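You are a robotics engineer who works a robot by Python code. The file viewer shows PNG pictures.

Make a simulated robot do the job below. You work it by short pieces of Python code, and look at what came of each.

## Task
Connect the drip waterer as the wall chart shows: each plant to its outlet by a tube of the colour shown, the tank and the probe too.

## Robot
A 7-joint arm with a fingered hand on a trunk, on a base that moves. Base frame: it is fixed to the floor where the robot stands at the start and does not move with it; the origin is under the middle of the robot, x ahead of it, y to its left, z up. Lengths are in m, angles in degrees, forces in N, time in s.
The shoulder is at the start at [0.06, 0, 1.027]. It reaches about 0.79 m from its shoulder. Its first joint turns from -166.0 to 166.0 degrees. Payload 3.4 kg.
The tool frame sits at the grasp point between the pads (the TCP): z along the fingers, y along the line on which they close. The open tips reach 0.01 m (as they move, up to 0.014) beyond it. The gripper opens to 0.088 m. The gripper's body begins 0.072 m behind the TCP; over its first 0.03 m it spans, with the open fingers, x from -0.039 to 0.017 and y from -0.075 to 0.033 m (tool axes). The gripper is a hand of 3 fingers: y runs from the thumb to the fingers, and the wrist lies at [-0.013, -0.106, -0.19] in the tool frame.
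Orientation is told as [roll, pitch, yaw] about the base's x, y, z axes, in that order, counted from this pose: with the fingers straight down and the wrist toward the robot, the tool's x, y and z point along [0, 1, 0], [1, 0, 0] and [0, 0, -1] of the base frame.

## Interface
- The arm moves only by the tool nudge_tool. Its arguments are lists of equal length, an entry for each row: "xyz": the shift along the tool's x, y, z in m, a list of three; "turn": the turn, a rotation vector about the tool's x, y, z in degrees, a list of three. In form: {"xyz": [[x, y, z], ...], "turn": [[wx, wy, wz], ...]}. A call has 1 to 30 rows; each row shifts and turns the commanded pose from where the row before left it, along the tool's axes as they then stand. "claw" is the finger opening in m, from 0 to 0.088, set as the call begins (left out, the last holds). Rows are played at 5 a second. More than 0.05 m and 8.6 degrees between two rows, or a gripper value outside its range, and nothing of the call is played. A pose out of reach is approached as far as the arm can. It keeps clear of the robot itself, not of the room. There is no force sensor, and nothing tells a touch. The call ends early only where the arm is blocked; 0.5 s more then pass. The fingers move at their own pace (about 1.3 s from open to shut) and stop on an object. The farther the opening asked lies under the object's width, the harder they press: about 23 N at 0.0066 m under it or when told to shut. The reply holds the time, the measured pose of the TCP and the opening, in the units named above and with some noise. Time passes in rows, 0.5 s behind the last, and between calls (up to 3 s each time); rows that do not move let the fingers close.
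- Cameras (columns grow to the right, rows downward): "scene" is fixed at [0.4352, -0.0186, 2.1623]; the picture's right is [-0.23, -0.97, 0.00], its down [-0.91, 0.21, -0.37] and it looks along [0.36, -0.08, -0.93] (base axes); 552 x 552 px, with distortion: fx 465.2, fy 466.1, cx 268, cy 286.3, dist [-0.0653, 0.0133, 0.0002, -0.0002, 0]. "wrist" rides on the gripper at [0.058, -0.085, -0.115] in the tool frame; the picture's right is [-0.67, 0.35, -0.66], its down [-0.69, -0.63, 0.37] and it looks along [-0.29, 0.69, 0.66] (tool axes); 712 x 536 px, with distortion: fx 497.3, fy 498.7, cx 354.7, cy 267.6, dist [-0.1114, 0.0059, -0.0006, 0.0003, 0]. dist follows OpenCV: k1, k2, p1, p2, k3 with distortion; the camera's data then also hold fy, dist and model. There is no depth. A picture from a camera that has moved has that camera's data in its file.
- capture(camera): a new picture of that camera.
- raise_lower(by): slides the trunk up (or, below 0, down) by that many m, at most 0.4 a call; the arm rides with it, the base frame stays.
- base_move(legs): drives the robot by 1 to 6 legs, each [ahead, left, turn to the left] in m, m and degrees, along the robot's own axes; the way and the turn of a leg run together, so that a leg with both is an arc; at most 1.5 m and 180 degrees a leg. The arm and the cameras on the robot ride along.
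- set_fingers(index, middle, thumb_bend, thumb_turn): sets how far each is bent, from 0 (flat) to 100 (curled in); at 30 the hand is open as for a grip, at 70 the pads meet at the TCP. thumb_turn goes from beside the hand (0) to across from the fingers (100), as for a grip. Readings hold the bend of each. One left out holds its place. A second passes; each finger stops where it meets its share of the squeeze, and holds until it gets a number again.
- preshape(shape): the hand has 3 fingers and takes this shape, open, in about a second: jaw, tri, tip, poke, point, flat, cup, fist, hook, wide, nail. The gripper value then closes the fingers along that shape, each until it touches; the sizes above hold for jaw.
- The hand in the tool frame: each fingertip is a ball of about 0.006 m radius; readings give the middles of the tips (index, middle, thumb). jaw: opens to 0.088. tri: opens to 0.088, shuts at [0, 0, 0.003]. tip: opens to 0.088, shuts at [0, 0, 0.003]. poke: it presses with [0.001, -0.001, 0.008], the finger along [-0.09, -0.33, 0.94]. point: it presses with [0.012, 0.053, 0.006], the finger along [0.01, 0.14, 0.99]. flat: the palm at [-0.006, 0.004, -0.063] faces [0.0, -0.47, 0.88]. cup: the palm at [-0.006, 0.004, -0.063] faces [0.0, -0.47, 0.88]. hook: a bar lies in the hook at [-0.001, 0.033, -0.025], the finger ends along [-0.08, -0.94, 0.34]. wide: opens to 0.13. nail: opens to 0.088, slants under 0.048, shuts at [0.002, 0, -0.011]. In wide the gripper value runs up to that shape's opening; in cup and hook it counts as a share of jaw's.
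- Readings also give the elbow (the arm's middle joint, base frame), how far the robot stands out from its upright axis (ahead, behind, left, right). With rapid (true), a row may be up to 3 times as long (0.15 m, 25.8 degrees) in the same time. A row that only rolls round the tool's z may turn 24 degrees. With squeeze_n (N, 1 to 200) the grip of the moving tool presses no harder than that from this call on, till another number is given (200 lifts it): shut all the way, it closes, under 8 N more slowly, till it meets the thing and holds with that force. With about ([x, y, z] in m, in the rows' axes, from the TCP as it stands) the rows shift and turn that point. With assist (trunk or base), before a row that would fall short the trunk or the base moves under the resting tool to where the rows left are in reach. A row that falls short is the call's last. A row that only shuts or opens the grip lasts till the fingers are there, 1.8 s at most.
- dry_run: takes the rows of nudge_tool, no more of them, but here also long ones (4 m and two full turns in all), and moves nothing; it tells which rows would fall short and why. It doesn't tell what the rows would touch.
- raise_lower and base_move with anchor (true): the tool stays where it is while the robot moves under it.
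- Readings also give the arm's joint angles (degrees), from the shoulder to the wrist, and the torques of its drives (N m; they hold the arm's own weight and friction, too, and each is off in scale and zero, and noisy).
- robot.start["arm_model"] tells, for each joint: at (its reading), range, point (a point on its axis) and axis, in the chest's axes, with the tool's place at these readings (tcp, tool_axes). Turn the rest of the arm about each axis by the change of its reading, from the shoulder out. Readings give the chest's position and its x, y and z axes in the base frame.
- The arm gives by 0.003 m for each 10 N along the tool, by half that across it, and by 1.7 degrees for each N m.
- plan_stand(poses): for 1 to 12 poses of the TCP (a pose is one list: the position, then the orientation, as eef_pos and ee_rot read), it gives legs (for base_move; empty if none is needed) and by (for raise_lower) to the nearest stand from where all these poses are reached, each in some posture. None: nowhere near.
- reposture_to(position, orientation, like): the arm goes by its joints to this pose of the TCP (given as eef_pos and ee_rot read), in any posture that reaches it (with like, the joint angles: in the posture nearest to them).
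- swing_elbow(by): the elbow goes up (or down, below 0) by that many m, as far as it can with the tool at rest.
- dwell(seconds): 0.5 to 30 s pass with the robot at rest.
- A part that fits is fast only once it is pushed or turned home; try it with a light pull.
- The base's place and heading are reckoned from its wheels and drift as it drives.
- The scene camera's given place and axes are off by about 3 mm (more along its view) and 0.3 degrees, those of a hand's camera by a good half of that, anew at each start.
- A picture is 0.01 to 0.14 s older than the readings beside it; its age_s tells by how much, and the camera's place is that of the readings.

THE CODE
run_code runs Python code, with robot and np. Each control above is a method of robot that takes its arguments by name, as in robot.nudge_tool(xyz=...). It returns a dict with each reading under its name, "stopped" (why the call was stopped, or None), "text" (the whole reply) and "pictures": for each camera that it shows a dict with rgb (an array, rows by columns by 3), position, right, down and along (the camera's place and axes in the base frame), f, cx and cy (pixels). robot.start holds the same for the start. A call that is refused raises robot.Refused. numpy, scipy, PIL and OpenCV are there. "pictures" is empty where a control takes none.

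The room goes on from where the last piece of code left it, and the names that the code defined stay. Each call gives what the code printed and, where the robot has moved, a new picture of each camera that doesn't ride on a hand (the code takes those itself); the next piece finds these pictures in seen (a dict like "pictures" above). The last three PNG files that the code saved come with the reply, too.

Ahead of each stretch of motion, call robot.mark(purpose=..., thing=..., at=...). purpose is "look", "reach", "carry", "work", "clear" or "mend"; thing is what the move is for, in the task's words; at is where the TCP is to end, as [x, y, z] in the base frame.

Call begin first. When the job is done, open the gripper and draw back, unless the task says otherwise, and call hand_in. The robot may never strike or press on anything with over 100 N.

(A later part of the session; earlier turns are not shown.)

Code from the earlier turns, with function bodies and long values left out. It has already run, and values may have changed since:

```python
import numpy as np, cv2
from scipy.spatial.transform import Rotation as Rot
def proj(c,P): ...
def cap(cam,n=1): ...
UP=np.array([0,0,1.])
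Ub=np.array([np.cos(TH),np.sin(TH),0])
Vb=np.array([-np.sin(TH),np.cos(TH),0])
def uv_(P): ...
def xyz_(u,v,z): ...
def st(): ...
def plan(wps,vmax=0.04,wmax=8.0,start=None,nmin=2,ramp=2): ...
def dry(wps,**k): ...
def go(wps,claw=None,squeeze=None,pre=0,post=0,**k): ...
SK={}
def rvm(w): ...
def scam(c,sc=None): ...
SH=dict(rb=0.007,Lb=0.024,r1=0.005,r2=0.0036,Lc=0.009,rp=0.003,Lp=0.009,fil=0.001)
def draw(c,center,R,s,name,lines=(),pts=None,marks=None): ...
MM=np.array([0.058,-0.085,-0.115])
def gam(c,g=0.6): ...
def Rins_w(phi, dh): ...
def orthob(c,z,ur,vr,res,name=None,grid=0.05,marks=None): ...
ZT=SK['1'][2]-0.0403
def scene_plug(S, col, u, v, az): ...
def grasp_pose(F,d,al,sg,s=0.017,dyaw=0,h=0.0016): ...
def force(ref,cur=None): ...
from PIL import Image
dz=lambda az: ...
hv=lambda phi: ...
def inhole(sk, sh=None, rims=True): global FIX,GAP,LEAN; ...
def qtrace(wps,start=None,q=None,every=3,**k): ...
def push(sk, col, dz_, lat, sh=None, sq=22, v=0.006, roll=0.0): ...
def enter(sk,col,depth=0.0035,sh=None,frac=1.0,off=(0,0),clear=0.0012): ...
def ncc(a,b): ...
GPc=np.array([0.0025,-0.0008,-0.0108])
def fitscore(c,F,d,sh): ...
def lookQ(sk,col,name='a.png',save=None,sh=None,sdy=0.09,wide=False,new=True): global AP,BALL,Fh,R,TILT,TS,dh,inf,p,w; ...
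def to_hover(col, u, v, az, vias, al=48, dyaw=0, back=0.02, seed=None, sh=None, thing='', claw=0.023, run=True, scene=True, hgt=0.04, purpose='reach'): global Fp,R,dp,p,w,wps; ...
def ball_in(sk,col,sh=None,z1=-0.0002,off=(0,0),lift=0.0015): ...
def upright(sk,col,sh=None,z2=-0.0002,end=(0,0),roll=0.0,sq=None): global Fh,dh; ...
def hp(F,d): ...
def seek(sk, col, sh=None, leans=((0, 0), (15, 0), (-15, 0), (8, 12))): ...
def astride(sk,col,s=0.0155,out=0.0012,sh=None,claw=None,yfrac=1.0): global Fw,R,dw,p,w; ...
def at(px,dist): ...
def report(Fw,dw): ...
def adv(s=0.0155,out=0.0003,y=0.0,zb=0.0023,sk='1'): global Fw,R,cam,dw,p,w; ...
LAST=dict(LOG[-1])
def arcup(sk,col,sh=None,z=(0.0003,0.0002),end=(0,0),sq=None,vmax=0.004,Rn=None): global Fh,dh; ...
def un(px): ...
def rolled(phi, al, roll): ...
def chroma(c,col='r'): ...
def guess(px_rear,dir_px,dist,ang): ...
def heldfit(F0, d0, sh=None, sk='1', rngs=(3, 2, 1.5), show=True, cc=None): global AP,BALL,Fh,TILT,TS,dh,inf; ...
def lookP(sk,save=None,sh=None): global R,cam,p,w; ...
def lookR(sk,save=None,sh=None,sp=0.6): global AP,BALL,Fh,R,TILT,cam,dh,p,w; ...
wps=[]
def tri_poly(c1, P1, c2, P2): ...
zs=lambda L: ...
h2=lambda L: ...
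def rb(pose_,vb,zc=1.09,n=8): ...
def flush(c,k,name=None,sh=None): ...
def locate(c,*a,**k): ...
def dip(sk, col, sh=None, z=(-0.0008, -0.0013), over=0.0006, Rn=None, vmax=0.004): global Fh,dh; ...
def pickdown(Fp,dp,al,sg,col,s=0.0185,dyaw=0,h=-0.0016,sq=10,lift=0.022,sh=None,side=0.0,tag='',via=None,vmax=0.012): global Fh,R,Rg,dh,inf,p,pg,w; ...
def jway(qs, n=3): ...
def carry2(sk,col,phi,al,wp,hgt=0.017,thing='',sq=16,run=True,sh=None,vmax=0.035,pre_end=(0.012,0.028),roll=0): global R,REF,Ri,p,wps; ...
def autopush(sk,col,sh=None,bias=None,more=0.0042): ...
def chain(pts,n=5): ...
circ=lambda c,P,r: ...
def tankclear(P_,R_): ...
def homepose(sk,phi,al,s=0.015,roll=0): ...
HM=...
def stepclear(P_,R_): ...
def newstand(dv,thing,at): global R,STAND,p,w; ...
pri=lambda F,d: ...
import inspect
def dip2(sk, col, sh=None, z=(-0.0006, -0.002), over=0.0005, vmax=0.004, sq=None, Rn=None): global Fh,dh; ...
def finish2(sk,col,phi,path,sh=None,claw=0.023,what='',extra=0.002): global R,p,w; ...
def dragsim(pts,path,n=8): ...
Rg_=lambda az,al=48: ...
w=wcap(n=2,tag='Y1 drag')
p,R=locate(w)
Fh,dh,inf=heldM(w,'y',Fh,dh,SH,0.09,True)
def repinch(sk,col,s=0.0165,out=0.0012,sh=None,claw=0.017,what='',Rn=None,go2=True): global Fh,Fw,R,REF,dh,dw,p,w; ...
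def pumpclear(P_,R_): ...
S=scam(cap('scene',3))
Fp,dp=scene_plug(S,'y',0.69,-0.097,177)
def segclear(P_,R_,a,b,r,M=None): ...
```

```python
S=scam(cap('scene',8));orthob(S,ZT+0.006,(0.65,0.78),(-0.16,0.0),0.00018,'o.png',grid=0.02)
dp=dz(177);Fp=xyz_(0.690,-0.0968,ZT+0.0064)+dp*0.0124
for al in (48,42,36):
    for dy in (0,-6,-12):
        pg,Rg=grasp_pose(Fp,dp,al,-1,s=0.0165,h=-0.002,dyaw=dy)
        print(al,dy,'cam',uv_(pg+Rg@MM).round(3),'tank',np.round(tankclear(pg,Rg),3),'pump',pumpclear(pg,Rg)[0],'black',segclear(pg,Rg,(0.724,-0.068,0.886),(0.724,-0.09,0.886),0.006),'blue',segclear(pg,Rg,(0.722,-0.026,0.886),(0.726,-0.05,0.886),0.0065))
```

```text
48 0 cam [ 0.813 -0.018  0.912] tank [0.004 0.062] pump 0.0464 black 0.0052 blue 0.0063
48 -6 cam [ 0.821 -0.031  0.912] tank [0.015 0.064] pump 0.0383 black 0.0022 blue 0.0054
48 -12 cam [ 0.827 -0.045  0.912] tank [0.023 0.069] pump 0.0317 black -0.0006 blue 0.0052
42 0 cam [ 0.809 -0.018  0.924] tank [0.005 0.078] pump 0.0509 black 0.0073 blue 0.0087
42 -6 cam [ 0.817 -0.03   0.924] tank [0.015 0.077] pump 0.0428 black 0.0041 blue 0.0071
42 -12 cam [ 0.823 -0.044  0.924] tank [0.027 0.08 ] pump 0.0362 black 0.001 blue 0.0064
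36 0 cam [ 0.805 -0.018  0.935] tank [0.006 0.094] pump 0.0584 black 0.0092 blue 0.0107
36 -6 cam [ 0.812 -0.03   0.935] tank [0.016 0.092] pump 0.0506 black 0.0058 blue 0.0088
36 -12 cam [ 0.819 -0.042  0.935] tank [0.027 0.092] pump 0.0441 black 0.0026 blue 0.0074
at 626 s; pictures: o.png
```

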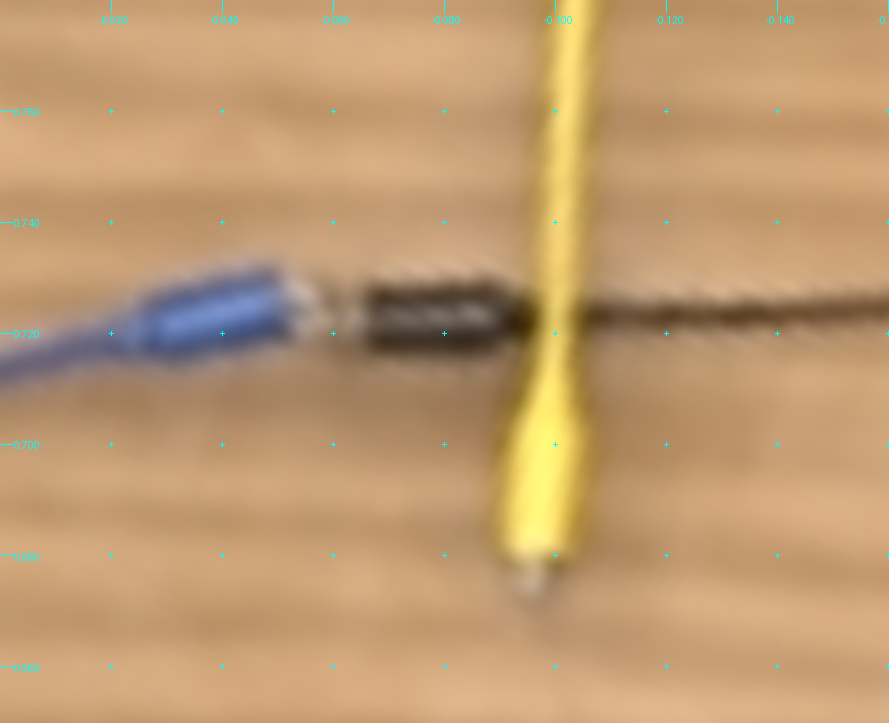

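```python
to_hover('y',0.6915,-0.0975,173,[(0.78,-0.30,0.995,0.2),(0.70,-0.17,1.0,0.65)],al=48,dyaw=-2,back=0.0,thing='yellow tube, free plug',run=False,scene=False,hgt=0.038)
print([np.round(tankclear(*a),3) for a in plan(wps,start=(p,R))[2][-6:]])
```

```text
237 6 [-13  62 -14  60 -19 108  85]
243 7 [-18  63 -23  60 -13 107  81]
247 8 [-20  64 -28  60  -9 107  79]
255 8 [-25  67 -38  60  -2 106  74]
16 rows: every row is in reach
fingertips at the last pose, as now bent (base frame): [[0.7, 0.0, 0.922], [0.717, 0.021, 0.948], [0.701, 0.036, 0.923]]
0 [ 0.845 -0.333  0.967] [ 45  41   9  95 -63 -25 108] 0.0 cam [ 0.749 -0.295  1.081]
3 [ 0.776 -0.297  0.995] [ 57  21  30 112 -65   7 110] 0.1 cam [ 0.73  -0.233  1.128]
6 [ 0.73  -0.237  0.999] [ 55  15  43 112 -52  42 103] 0.1 cam [ 0.744 -0.162  1.133]
9 [ 0.701 -0.175  1.   ] [ 40  25  44 100 -51  78 106] 0.0 cam [ 0.773 -0.096  1.112]
12 [ 0.69  -0.127  0.968] [ 23  46  40  80 -51 105 106] 0.0 cam [ 0.806 -0.055  1.04 ]
15 [ 0.687 -0.097  0.917] [  7  63  23  60 -43 115  98] 4.3 cam [ 0.823 -0.032  0.951]
[array([0.158, 0.205]), array([0.129, 0.175]), array([0.092, 0.144]), array([0.053, 0.116]), array([0.024, 0.102]), array([0.015, 0.084])]
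at 626 s; pictures: scene
```

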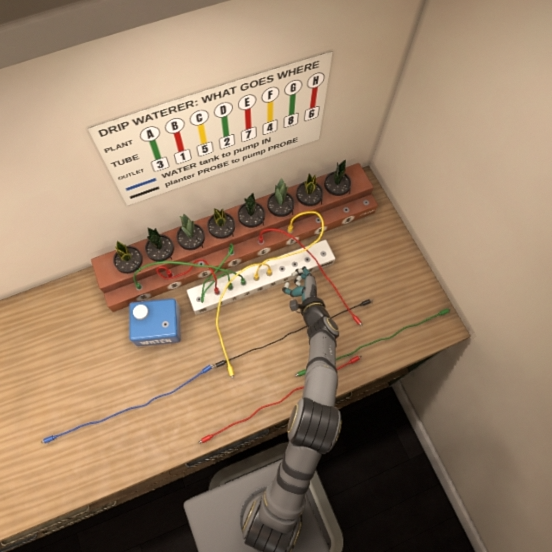

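```python
to_hover('y',0.6915,-0.0975,173,[(0.78,-0.30,0.995,0.2),(0.70,-0.17,1.0,0.65)],al=46,dyaw=-2,back=0.0,thing='yellow tube, free plug',scene=False,hgt=0.036)
```

```text
231 8 [-12  60 -12  62 -20 106  87]
238 10 [-18  61 -22  62 -13 105  83]
242 10 [-20  63 -27  62 -10 104  81]
250 11 [-26  66 -38  62  -2 104  76]
16 rows: every row is in reach
fingertips at the last pose, as now bent (base frame): [[0.7, 0.0, 0.92], [0.716, 0.021, 0.947], [0.701, 0.036, 0.921]]
t 630.0 uvz [ 0.6847 -0.0975  0.9119] rpy [-45.7, 0.1, -89.6] gap 0.0234 q [11.6, 63.2, 31.2, 63.2, -47.8, 115.3, 103.4] elb [ 0.5518 -0.0918  1.179 ]
   tips [[0.0009, 0.0187, -0.0102], [-0.007, -0.0024, -0.0401], [0.0006, -0.0185, -0.0108]] bend [70.0, 93.0, 50.0, 100.0] tq [0.72, -12.54, 1.43, -3.68, -0.18, 0.68, -0.03]
seen [ 0.6868 -0.101   0.8856] az 173.0 el -2.7 moved [-4.6 -3.5 -1.2] h 5.7 88 0.18
at 630 s; pictures: scene, w.png, a.png
```

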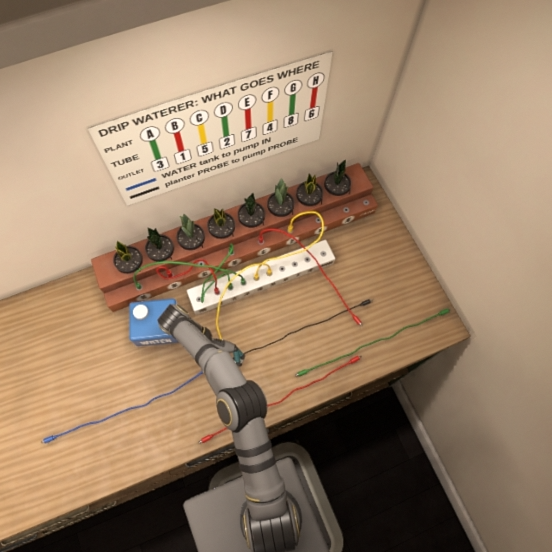

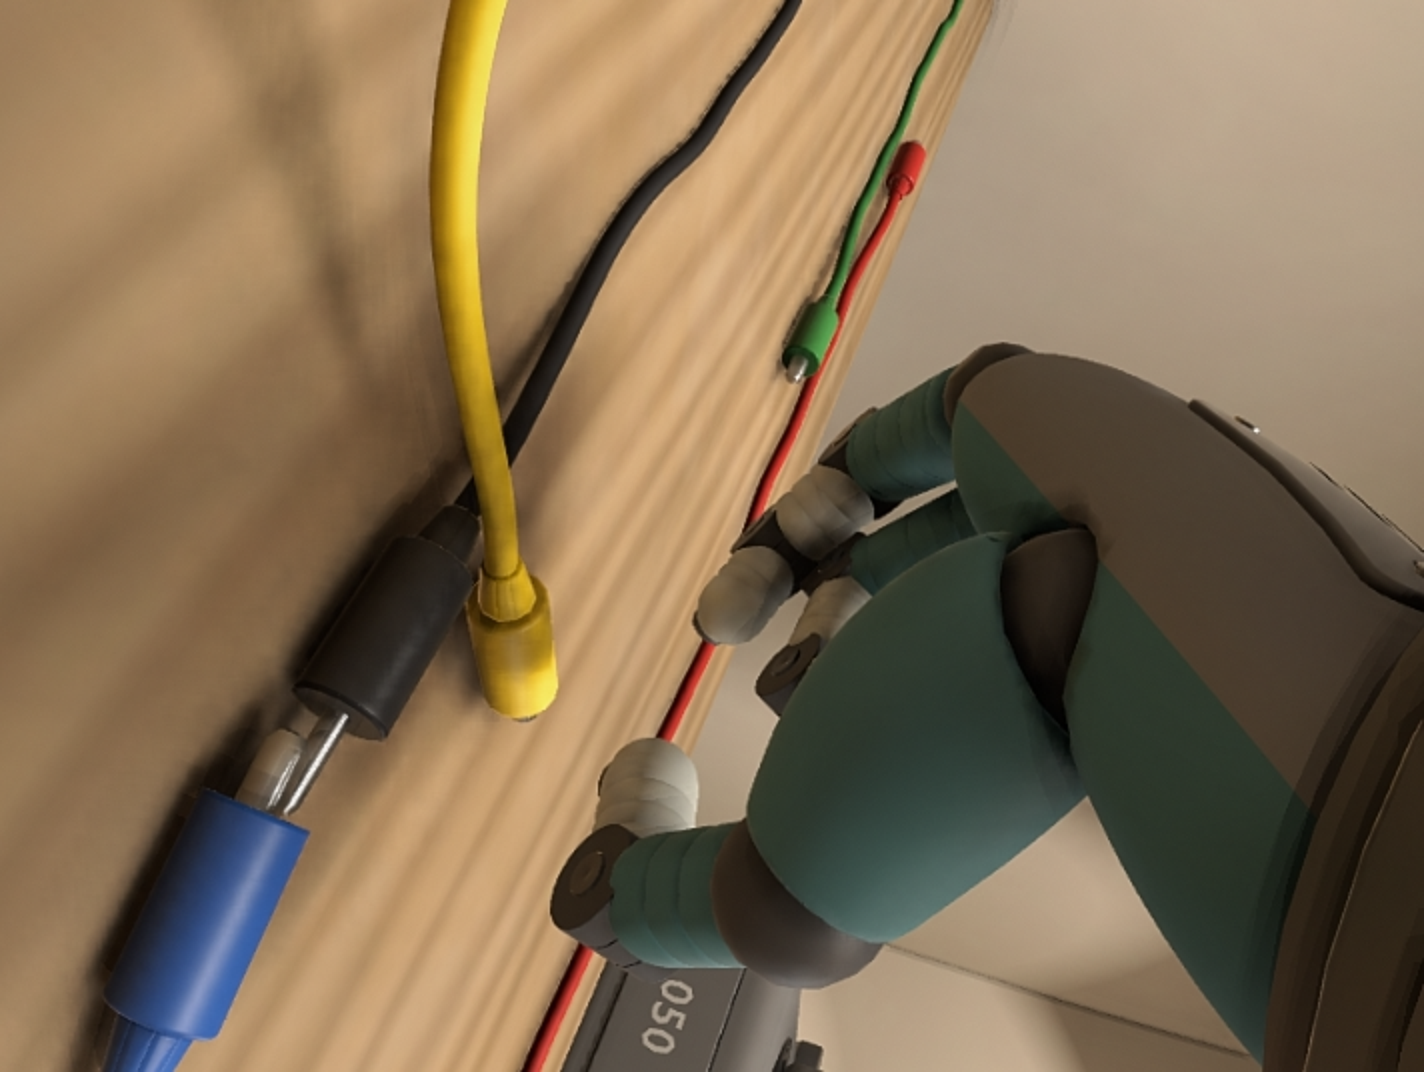

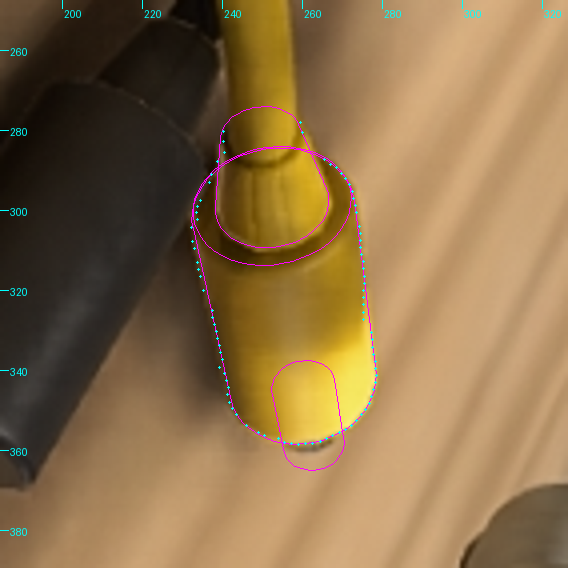

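```python
WK=w
pickdown(Fp,dp,44,-1,'y',s=0.0172,h=-0.0016,dyaw=-1,tag='Y1 far')
```

```text
down force [ 0.4 -0.5 -6.2] closed [ 1.1  2.7 -9.6] gap 0.0143
t 633.8 uvz [ 0.6791 -0.1014  0.8994] rpy [-44.0, 0.2, -88.2] gap 0.0093 q [11.0, 60.5, 27.6, 68.5, -45.9, 109.7, 103.8] elb [ 0.5472 -0.0894  1.1867]
   tips [[0.0026, 0.0094, -0.0113], [-0.0065, -0.0034, -0.0465], [0.0024, -0.0121, -0.0115]] bend [74.0, 99.0, 50.0, 100.0] tq [1.05, -13.19, 1.35, -3.69, -0.18, 0.74, -0.05]
held al 48.3 dy 0.041 s -13.6 out -0.1 n 57 med 0.14 scores [55, 55, 54, 52, 52, 38] x idx 2.6 thumb 2.4
at 634 s; pictures: scene, a.png
```

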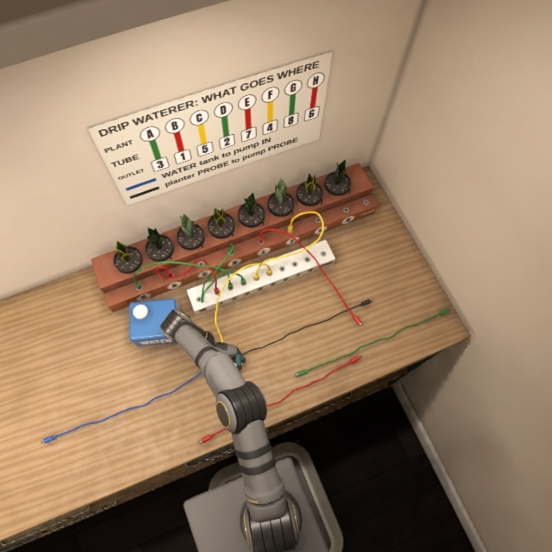

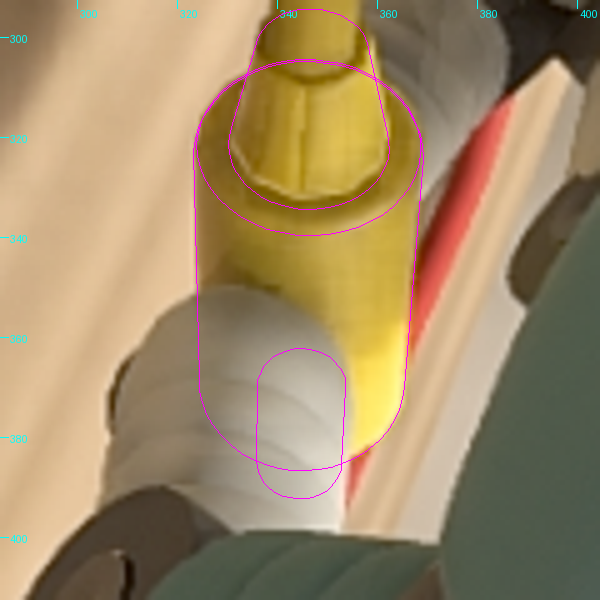

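```python
def Rpt(phi,t,al=45,roll=0):
    # t=1: the posture for putting in; t=0: the one for picking (plug level, tip toward the robot)
    Ri=rolled(phi,al,roll);y=-np.cross(UP,hv(phi));return rvm(-y*np.radians(90*(1-t)))@Ri
print(Rot.from_matrix(Rpt(-8,0,44).T@R).magnitude()*57.3)
G=Fh+dh*inf['s']
def W(u,v,z,phi,t,al=45,roll=0): R_=Rpt(phi,t,al,roll);return (xyz_(u,v,z)-R_@GPc,R_)
wpC=[W(0.70,-0.10,0.96,3,0.15),W(0.75,-0.10,1.04,28,0.5),W(0.83,-0.12,1.09,30,0.9),W(0.93,-0.14,1.10,22,1.08),W(1.005,-0.15,1.085,20,1.08),W(1.02,-0.148,1.02,20,1.0)]
r=dry(wpC,start=(p,R),vmax=0.035);qtrace(wpC,start=(p,R),vmax=0.035,every=2)
```

```text
0.3640653058020812
21 rows: every row is in reach
fingertips at the last pose, as now bent (base frame): [[1.034, 0.014, 1.02], [1.0, 0.009, 1.039], [1.023, 0.033, 1.021]]
0 [ 0.683 -0.101  0.91 ] [ 11  57  28  71 -47 108 104] 0.0 cam [ 0.811 -0.029  0.958]
2 [ 0.693 -0.101  0.953] [ 13  44  31  84 -50  99 105] 0.0 cam [ 0.797 -0.01   1.022]
4 [ 0.71  -0.101  0.987] [ 18  31  36  94 -52  86 102] 0.0 cam [ 0.781 -0.     1.08 ]
6 [ 0.733 -0.102  1.015] [ 24  21  39 102 -53  71  99] 0.0 cam [0.767 0.002 1.124]
8 [ 0.761 -0.103  1.041] [ 30  13  40 107 -52  54  99] 0.0 cam [ 0.759 -0.008  1.162]
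10 [ 0.796 -0.11   1.065] [ 35   9  38 108 -50  38 103] 0.0 cam [ 0.763 -0.031  1.194]
12 [ 0.842 -0.12   1.081] [ 35  12  34 107 -60  23 117] 0.0 cam [ 0.779 -0.057  1.208]
14 [ 0.908 -0.133  1.09 ] [ 26  24  26  95 -79  22 141] 0.0 cam [ 0.83  -0.074  1.21 ]
16 [ 0.974 -0.144  1.088] [ 21  38  25  76 -81  26 141] 0.0 cam [ 0.892 -0.085  1.204]
18 [ 1.022 -0.148  1.051] [ 17  56  28  52 -75  33 125] 0.0 cam [ 0.948 -0.085  1.171]
20 [ 1.026 -0.147  1.011] [ 15  61  28  48 -75  35 123] 0.0 cam [ 0.959 -0.081  1.133]
at 634 s; pictures: scene
```

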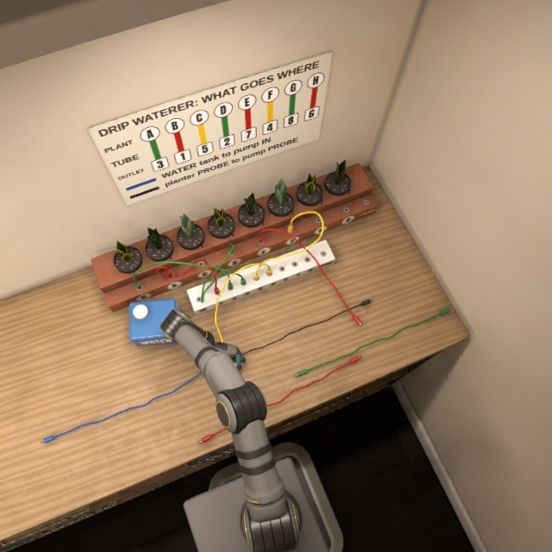

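```python
wpC[-1]=W(1.016,-0.146,1.02,20,1.0);wpC[-2]=W(1.003,-0.15,1.083,20,1.08)
robot.mark(purpose='carry',thing='yellow tube, free plug to socket C',at=list(map(float,SK['C']+UP*0.015)))
go(wpC,start=(p,R),vmax=0.035,claw=0.0,squeeze=14);st();lookQ('C','y',save='w.png',wide=True);REF=dict(LAST)
S=scam(cap('scene',3));draw(S,np.array([225,265.]),90,5,'b.png',[])
```

```text
t 638.5 uvz [ 1.0211 -0.1463  1.0111] rpy [45.0, -0.1, -60.5] gap 0.0078 q [13.9, 58.6, 22.9, 51.2, -72.1, 33.0, 124.5] elb [ 0.5426 -0.1068  1.196 ]
   tips [[0.0024, 0.0093, -0.0112], [-0.0065, -0.0016, -0.0508], [0.0024, -0.0121, -0.0115]] bend [74.0, 100.0, 50.0, 100.0] tq [1.26, -13.84, 0.63, -4.66, -0.35, -0.3, -0.01]
held al 44.7 dy -0.007 s -13.1 out 0.1 n 68 med 0.15 scores [59, 59, 58, 58, 57, 57, 57, 56, 56] x idx 2.4 thumb 2.4
   sd [0.3 0.3 0.4] tip-sock [  9.  -15.6  68.8] ball [  9.  -15.6  71.6] tilt [-0.3  0.2] axis at pinch [  9.2 -15.6  90.9] t 638.5
at 639 s; pictures: scene, w.png, a.png, b.png
```

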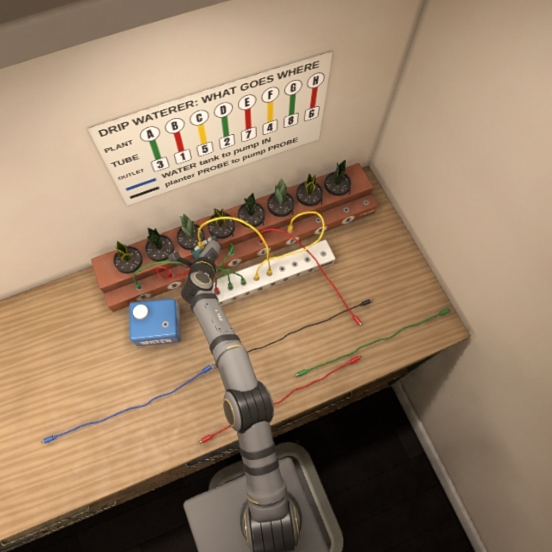

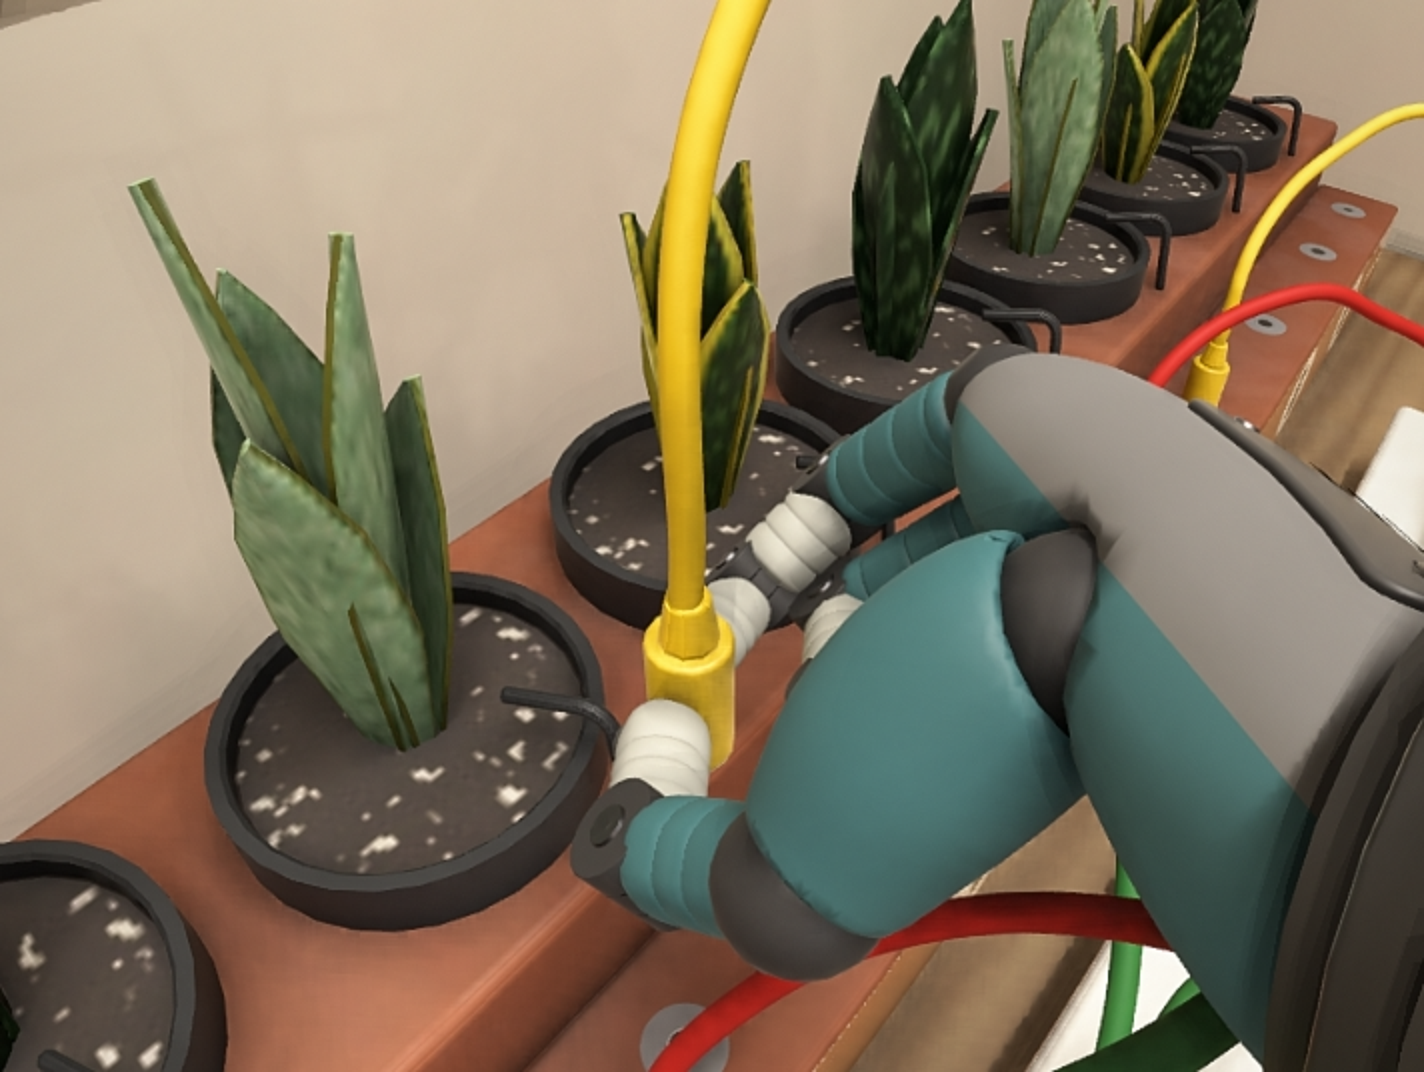

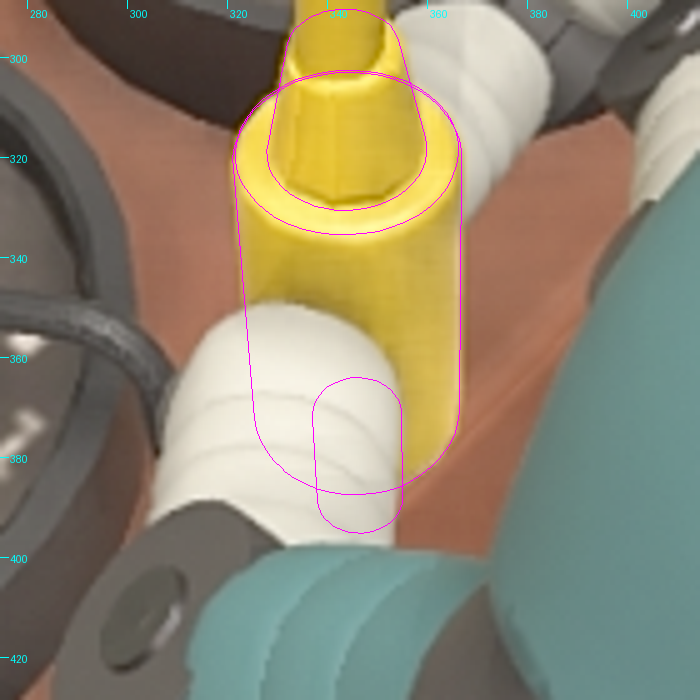

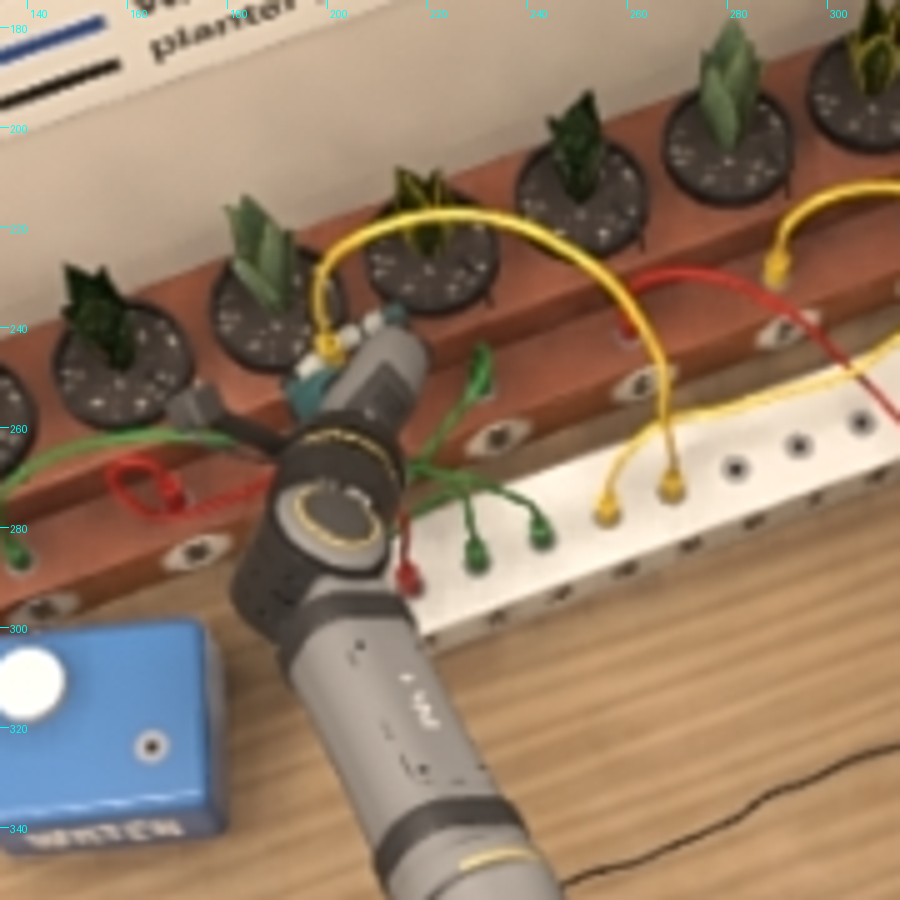

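```python
Ri=Rins_w(20,dh);tipT=Fh+dh*SH['Lp']
def TW(du,dv,dz_,R_,sk): return (SK[sk]+Ub*du+Vb*dv+UP*dz_-R_@tipT,R_)
wps=[TW(0.007,-0.016,0.042,Ri,'C'),TW(0.004,-0.012,0.016,Ri,'C'),TW(0,0,0.005,Ri,'C')]
print([round(stepclear(*a),4) for a in wps])
if min(stepclear(*a) for a in wps)>0.003:
    go(wps,start=(p,R),vmax=0.015);st();print(force(REF));lookQ('C','y',save='w.png',wide=True);REF=dict(LAST)
```

```text
[np.float64(0.0266), np.float64(0.0078), np.float64(0.0107)]
t 640.6 uvz [ 1.0108 -0.1317  0.9461] rpy [45.0, -0.5, -60.1] gap 0.0078 q [10.5, 60.7, 16.6, 58.8, -84.8, 28.0, 143.7] elb [ 0.5483 -0.0953  1.1877]
   tips [[0.0024, 0.0093, -0.0112], [-0.0065, -0.0016, -0.0508], [0.0024, -0.0121, -0.0115]] bend [74.0, 100.0, 50.0, 100.0] tq [1.47, -13.63, 0.3, -4.62, -0.25, 0.02, 0.04]
[-2.  -0.6  0.4]
held al 44.6 dy -0.019 s -13.0 out 0.0 n 71 med 0.19 scores [58, 58, 57, 57, 57, 57, 57, 57, 56] x idx 2.4 thumb 2.4
   sd [0.4 0.3 0.3] tip-sock [-1.2 -0.2  4.7] ball [-1.2 -0.2  7.5] tilt [-0.5  0.4] axis at pinch [-1.  -0.4 26.7] t 640.6
at 641 s; pictures: scene, w.png, a.png
```

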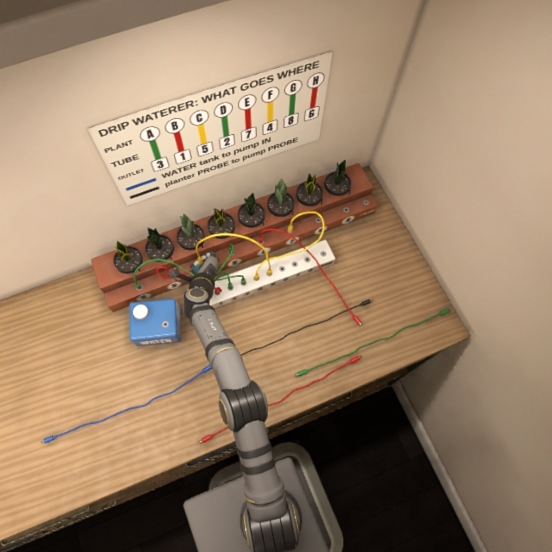

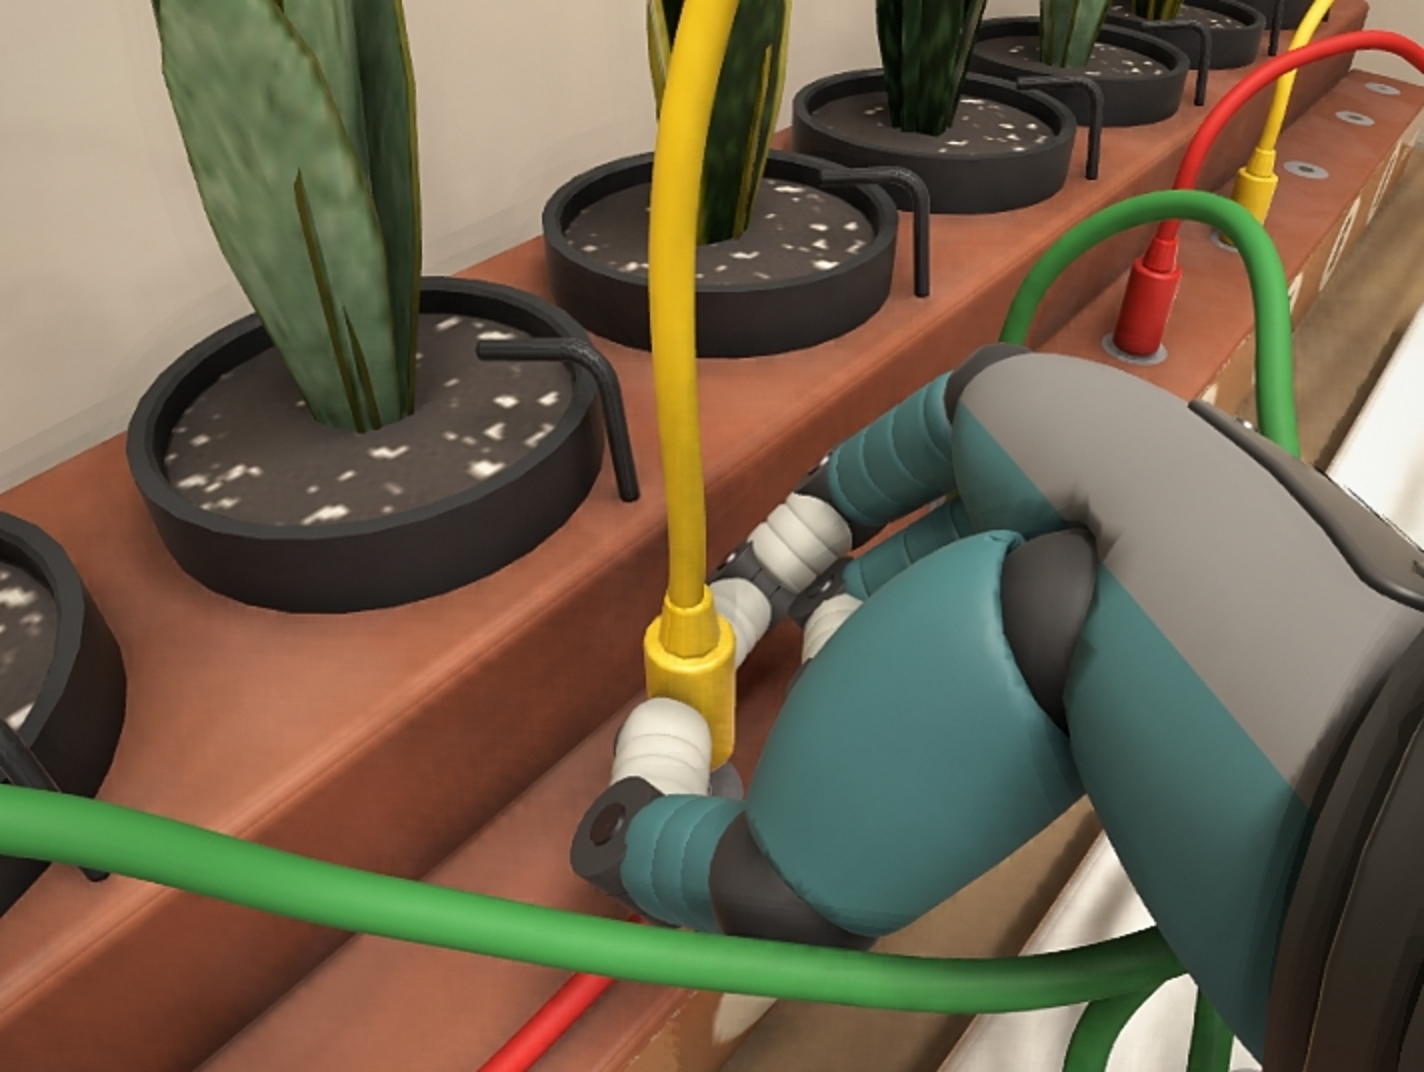

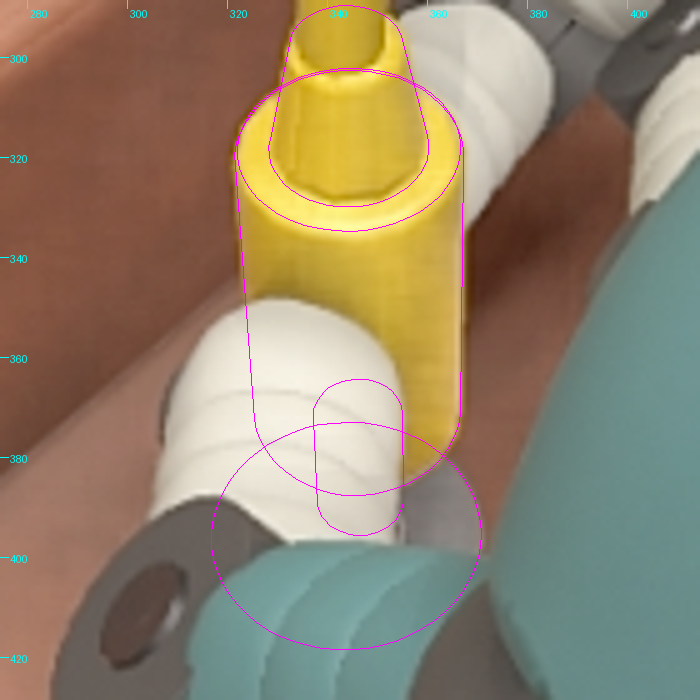

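```python
robot.mark(purpose='work',thing='yellow tube plug into socket C',at=list(map(float,SK['C']+UP*0.013)))
enter('C','y',depth=0.004,clear=0.002);autopush('C','y',more=0.0075)
```

```text
force [ 0.7 -0.3 -3.3]
held al 41.0 dy -0.016 s -13.0 out 0.6 n 68 med 0.23 scores [57, 57, 56, 56, 55, 54] x idx 2.4 thumb 1.8
   sd [0.4 0.3 0.3] tip-sock [-0.3 -0.2 -2.5] ball [-0.1 -0.1  0.3] tilt [-3.8 -1. ] axis at pinch [ 1.1  0.2 19.4] t 641.8
   in hole: gap 6.4 lean [3.8 0.9] fix [-1.5 -0.3] {'n': 62, 'med': 0.23, 'dl': np.float64(0.02)}
force [ -5.4   1.6 -15.3]
held al 47.1 dy -0.105 s -11.6 out -1.6 n 60 med 0.27 scores [54, 54, 54, 53, 51, 0] x idx 2.4 thumb 5.1
   sd [0.4 0.3 0.3] tip-sock [ 0.2 -0.4 -6.5] ball [ 0.2 -0.6 -3.7] tilt [0.5 5.8] axis at pinch [-0.  -2.4 14. ] t 642.9
   in hole: gap 3.3 lean [-1.  -5.5] fix [0.3 1.7] {'n': 67, 'med': 0.27, 'dl': np.float64(-0.01)}
t 642.9 uvz [ 1.0141 -0.1314  0.9334] rpy [45.3, -0.8, -60.0] gap 0.0076 q [9.4, 62.7, 14.6, 57.9, -87.0, 26.8, 147.2] elb [ 0.552  -0.0918  1.178 ]
   tips [[0.0024, 0.0093, -0.0112], [-0.0065, -0.0016, -0.0508], [0.0051, -0.0099, -0.0129]] bend [74.0, 100.0, 50.0, 100.0] tq [0.62, -1.99, -0.08, 3.8, 0.87, 0.47, -0.37]
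at 643 s; pictures: scene, a.png
```

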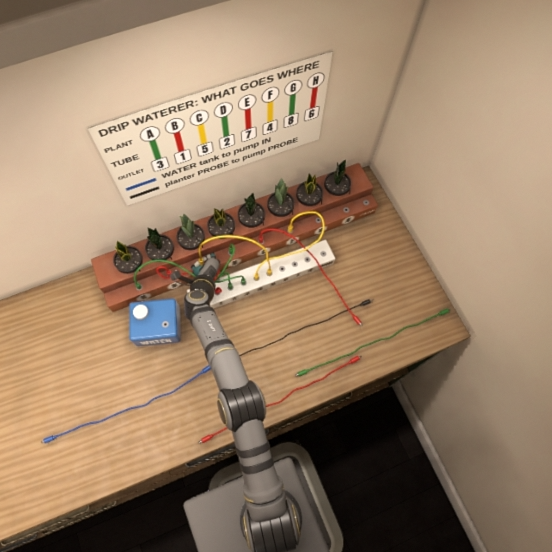

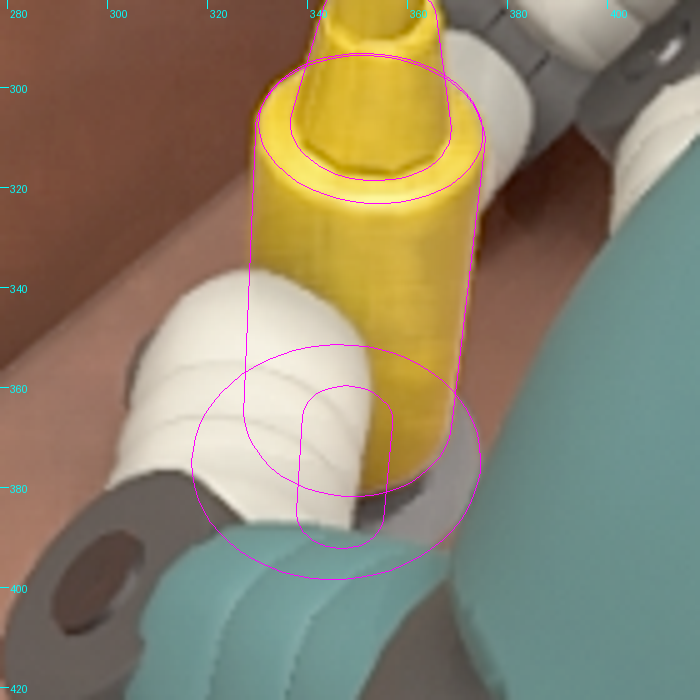

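```python
draw(gam(w,0.7),np.array([330,430.]),105,5,'a.png',[])
X=np.array([uv_(p+R@m[:3]) for m in HM]);c=X[:,2]-HM[:,3]-0.930;i=np.argsort(c)[:10];print(np.c_[X[i],c[i]].round(4))
```

```text
[[ 1.003  -0.1169  0.942   0.006 ]
 [ 1.0004 -0.1125  0.9428  0.0065]
 [ 1.014  -0.1437  0.9428  0.0068]
 [ 0.9978 -0.1081  0.9436  0.0069]
 [ 0.9953 -0.1037  0.9444  0.0073]
 [ 1.0138 -0.1465  0.944   0.0077]
 [ 0.9927 -0.0993  0.9453  0.0078]
 [ 0.9927 -0.0993  0.9453  0.0078]
 [ 1.0136 -0.1492  0.9451  0.0086]
 [ 0.9959 -0.1632  0.9467  0.0087]]
at 643 s; pictures: a.png
```

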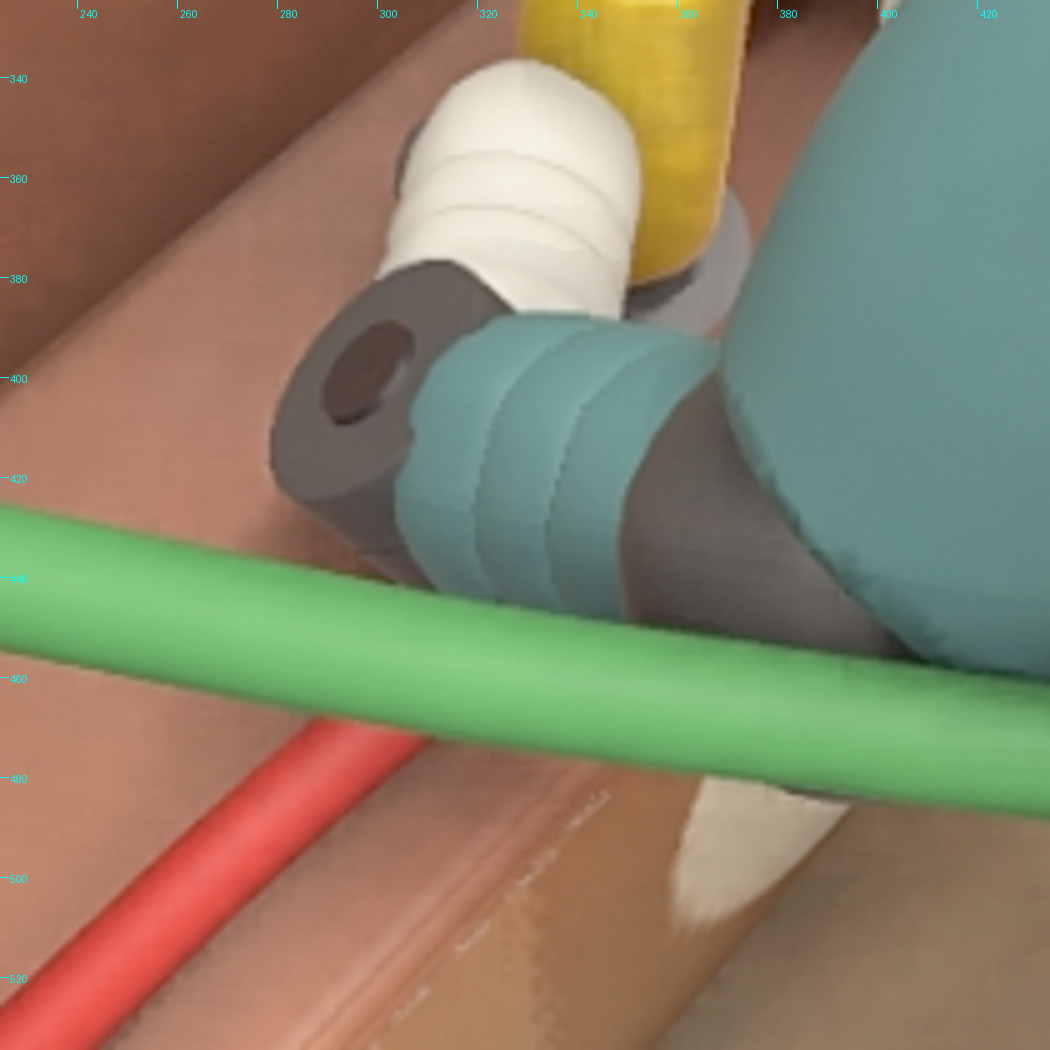

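```python
def yh(): y=R[:,1]-UP*R[2,1];return y/np.linalg.norm(y)
src=inspect.getsource(repinch).replace("push(sk,col,GAP+0.0062,FIX*0.7,sq=23,sh=sh)","push(sk,col,GAP+0.0085,FIX*0.7-yh()*0.0018,sq=24,sh=sh)")
exec(src)
repinch('C','y',s=0.019,out=0.0026,what='yellow tube plug into socket C')
```

```text
t 645.4 uvz [ 1.0074 -0.1324  0.9391] rpy [45.2, -0.5, -60.1] gap 0.0198 q [10.0, 60.3, 14.6, 60.5, -86.4, 26.6, 147.0] elb [ 0.5492 -0.0947  1.1887]
   tips [[0.0025, 0.015, -0.0109], [-0.0081, -0.0028, -0.0402], [0.0014, -0.0166, -0.0109]] bend [72.0, 93.0, 50.0, 100.0] tq [1.9, -14.28, 0.38, -4.83, -0.15, 0.07, -0.03]
al 47.0 dy -0.06 s -16.6 out 3.3 y 1.0 gap 2.7 lean [-0.9 -3.5] 65 0.23
rest [ 2.1  1.2 -1.2]
held al 44.6 dy -0.022 s -19.4 out 3.4 n 45 med 0.13 scores [48, 48, 47, 46, 46, 46, 45, 25, 6] x idx 2.8 thumb 2.0
   sd [0.4 0.3 0.3] tip-sock [-0.9 -0.3 -6. ] ball [-0.9 -0.3 -3.2] tilt [-0.6  0.7] axis at pinch [-0.6 -0.6 22.4] t 647.4
   in hole: gap 2.5 lean [ 0.3 -1.5] fix [-0.1  0.6] {'n': 48, 'med': 0.23, 'dl': np.float64(0.02)}
force [  2.8   1.3 -11.4]
held al 39.6 dy 0.012 s -17.2 out 5.7 n 43 med 0.14 scores [50, 48, 48, 48, 46, -5] x idx 2.8 thumb 3.5
   sd [0.4 0.3 0.3] tip-sock [-0.2 -1.5 -9.6] ball [-0.  -1.3 -6.8] tilt [-4.2 -3. ] axis at pinch [ 1.7 -0.1 16.5] t 648.7
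   in hole: gap -0.0 lean [4.3 2.1] fix [-1.5 -0.8] {'n': 46, 'med': 0.17, 'dl': np.float64(-0.02)}
t 648.7 uvz [ 1.007  -0.1346  0.9364] rpy [45.4, -0.7, -60.2] gap 0.006 q [9.6, 60.8, 13.9, 60.3, -87.1, 26.3, 148.2] elb [ 0.5479 -0.0917  1.1822]
   tips [[0.0028, 0.0082, -0.01], [-0.0074, -0.0016, -0.0484], [0.0035, -0.0115, -0.0106]] bend [74.0, 100.0, 50.0, 100.0] tq [0.16, -6.83, 0.49, 0.25, 0.24, -0.1, -0.22]
at 649 s; pictures: scene, a.png
```

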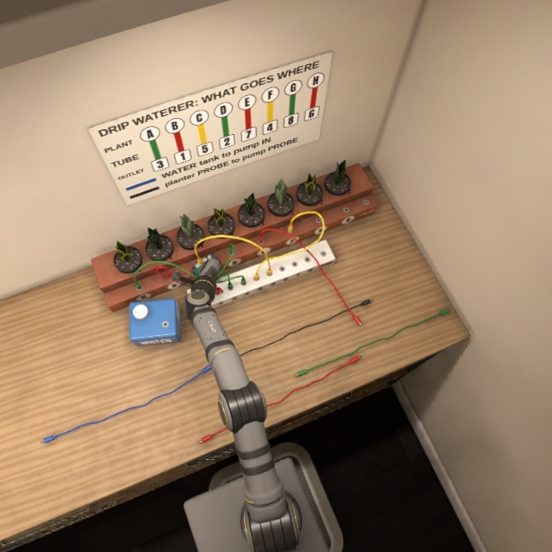

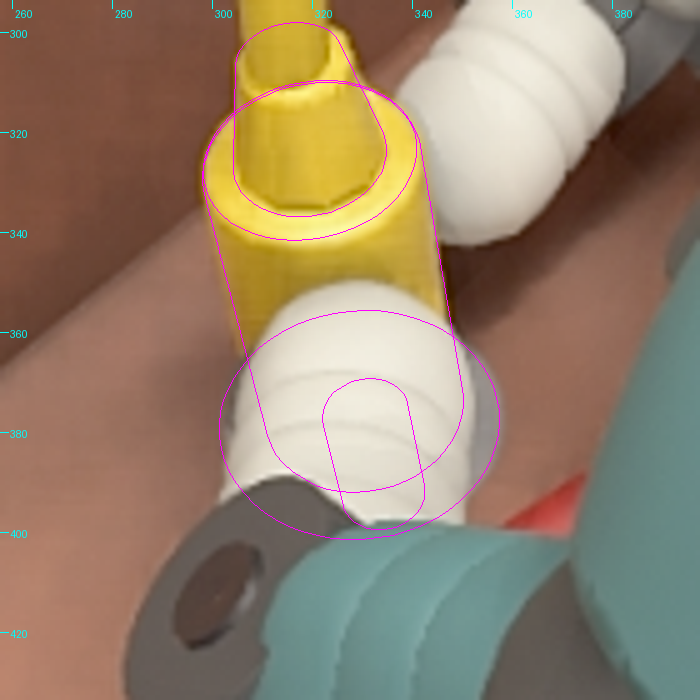

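```python
push('C','y',0.0018,FIX*0.3,sq=24);st()
S=scam(cap('scene',4));draw(S,np.array([235,255.]),55,9,'b.png',[proj(S,np.array([SK['C'],SK['C']+UP*0.032])),proj(S,np.array([SK['5'],SK['5']+UP*0.032]))])
Image.fromarray(w['rgb']).resize((1068,804),Image.BICUBIC).save('w.png')
```

```text
force [  1.6   1.5 -12.8]
held al 40.7 dy 0.014 s -17.2 out 5.7 n 45 med 0.13 scores [52, 52, 51, 51, 50, 36] x idx 2.8 thumb 3.5
   sd [0.3 0.2 0.3] tip-sock [ -0.1  -1.3 -10.8] ball [ 0.1 -1.1 -8. ] tilt [-3.2 -2.8] axis at pinch [ 1.4  0.  15.3] t 649.4
   in hole: gap -1.4 lean [3.5 2. ] fix [-1.2 -0.7] {'n': 45, 'med': 0.17, 'dl': np.float64(-0.03)}
t 649.4 uvz [ 1.0065 -0.1333  0.9361] rpy [45.4, -0.7, -60.2] gap 0.0059 q [9.5, 60.8, 13.7, 60.5, -87.4, 26.2, 148.8] elb [ 0.5473 -0.095   1.1875]
   tips [[0.0028, 0.0082, -0.01], [-0.0074, -0.0016, -0.0484], [0.0035, -0.0115, -0.0106]] bend [74.0, 100.0, 50.0, 100.0] tq [0.22, -5.78, 0.4, 1.22, 0.32, -0.06, -0.3]
at 649 s; pictures: scene, a.png, b.png, w.png
```

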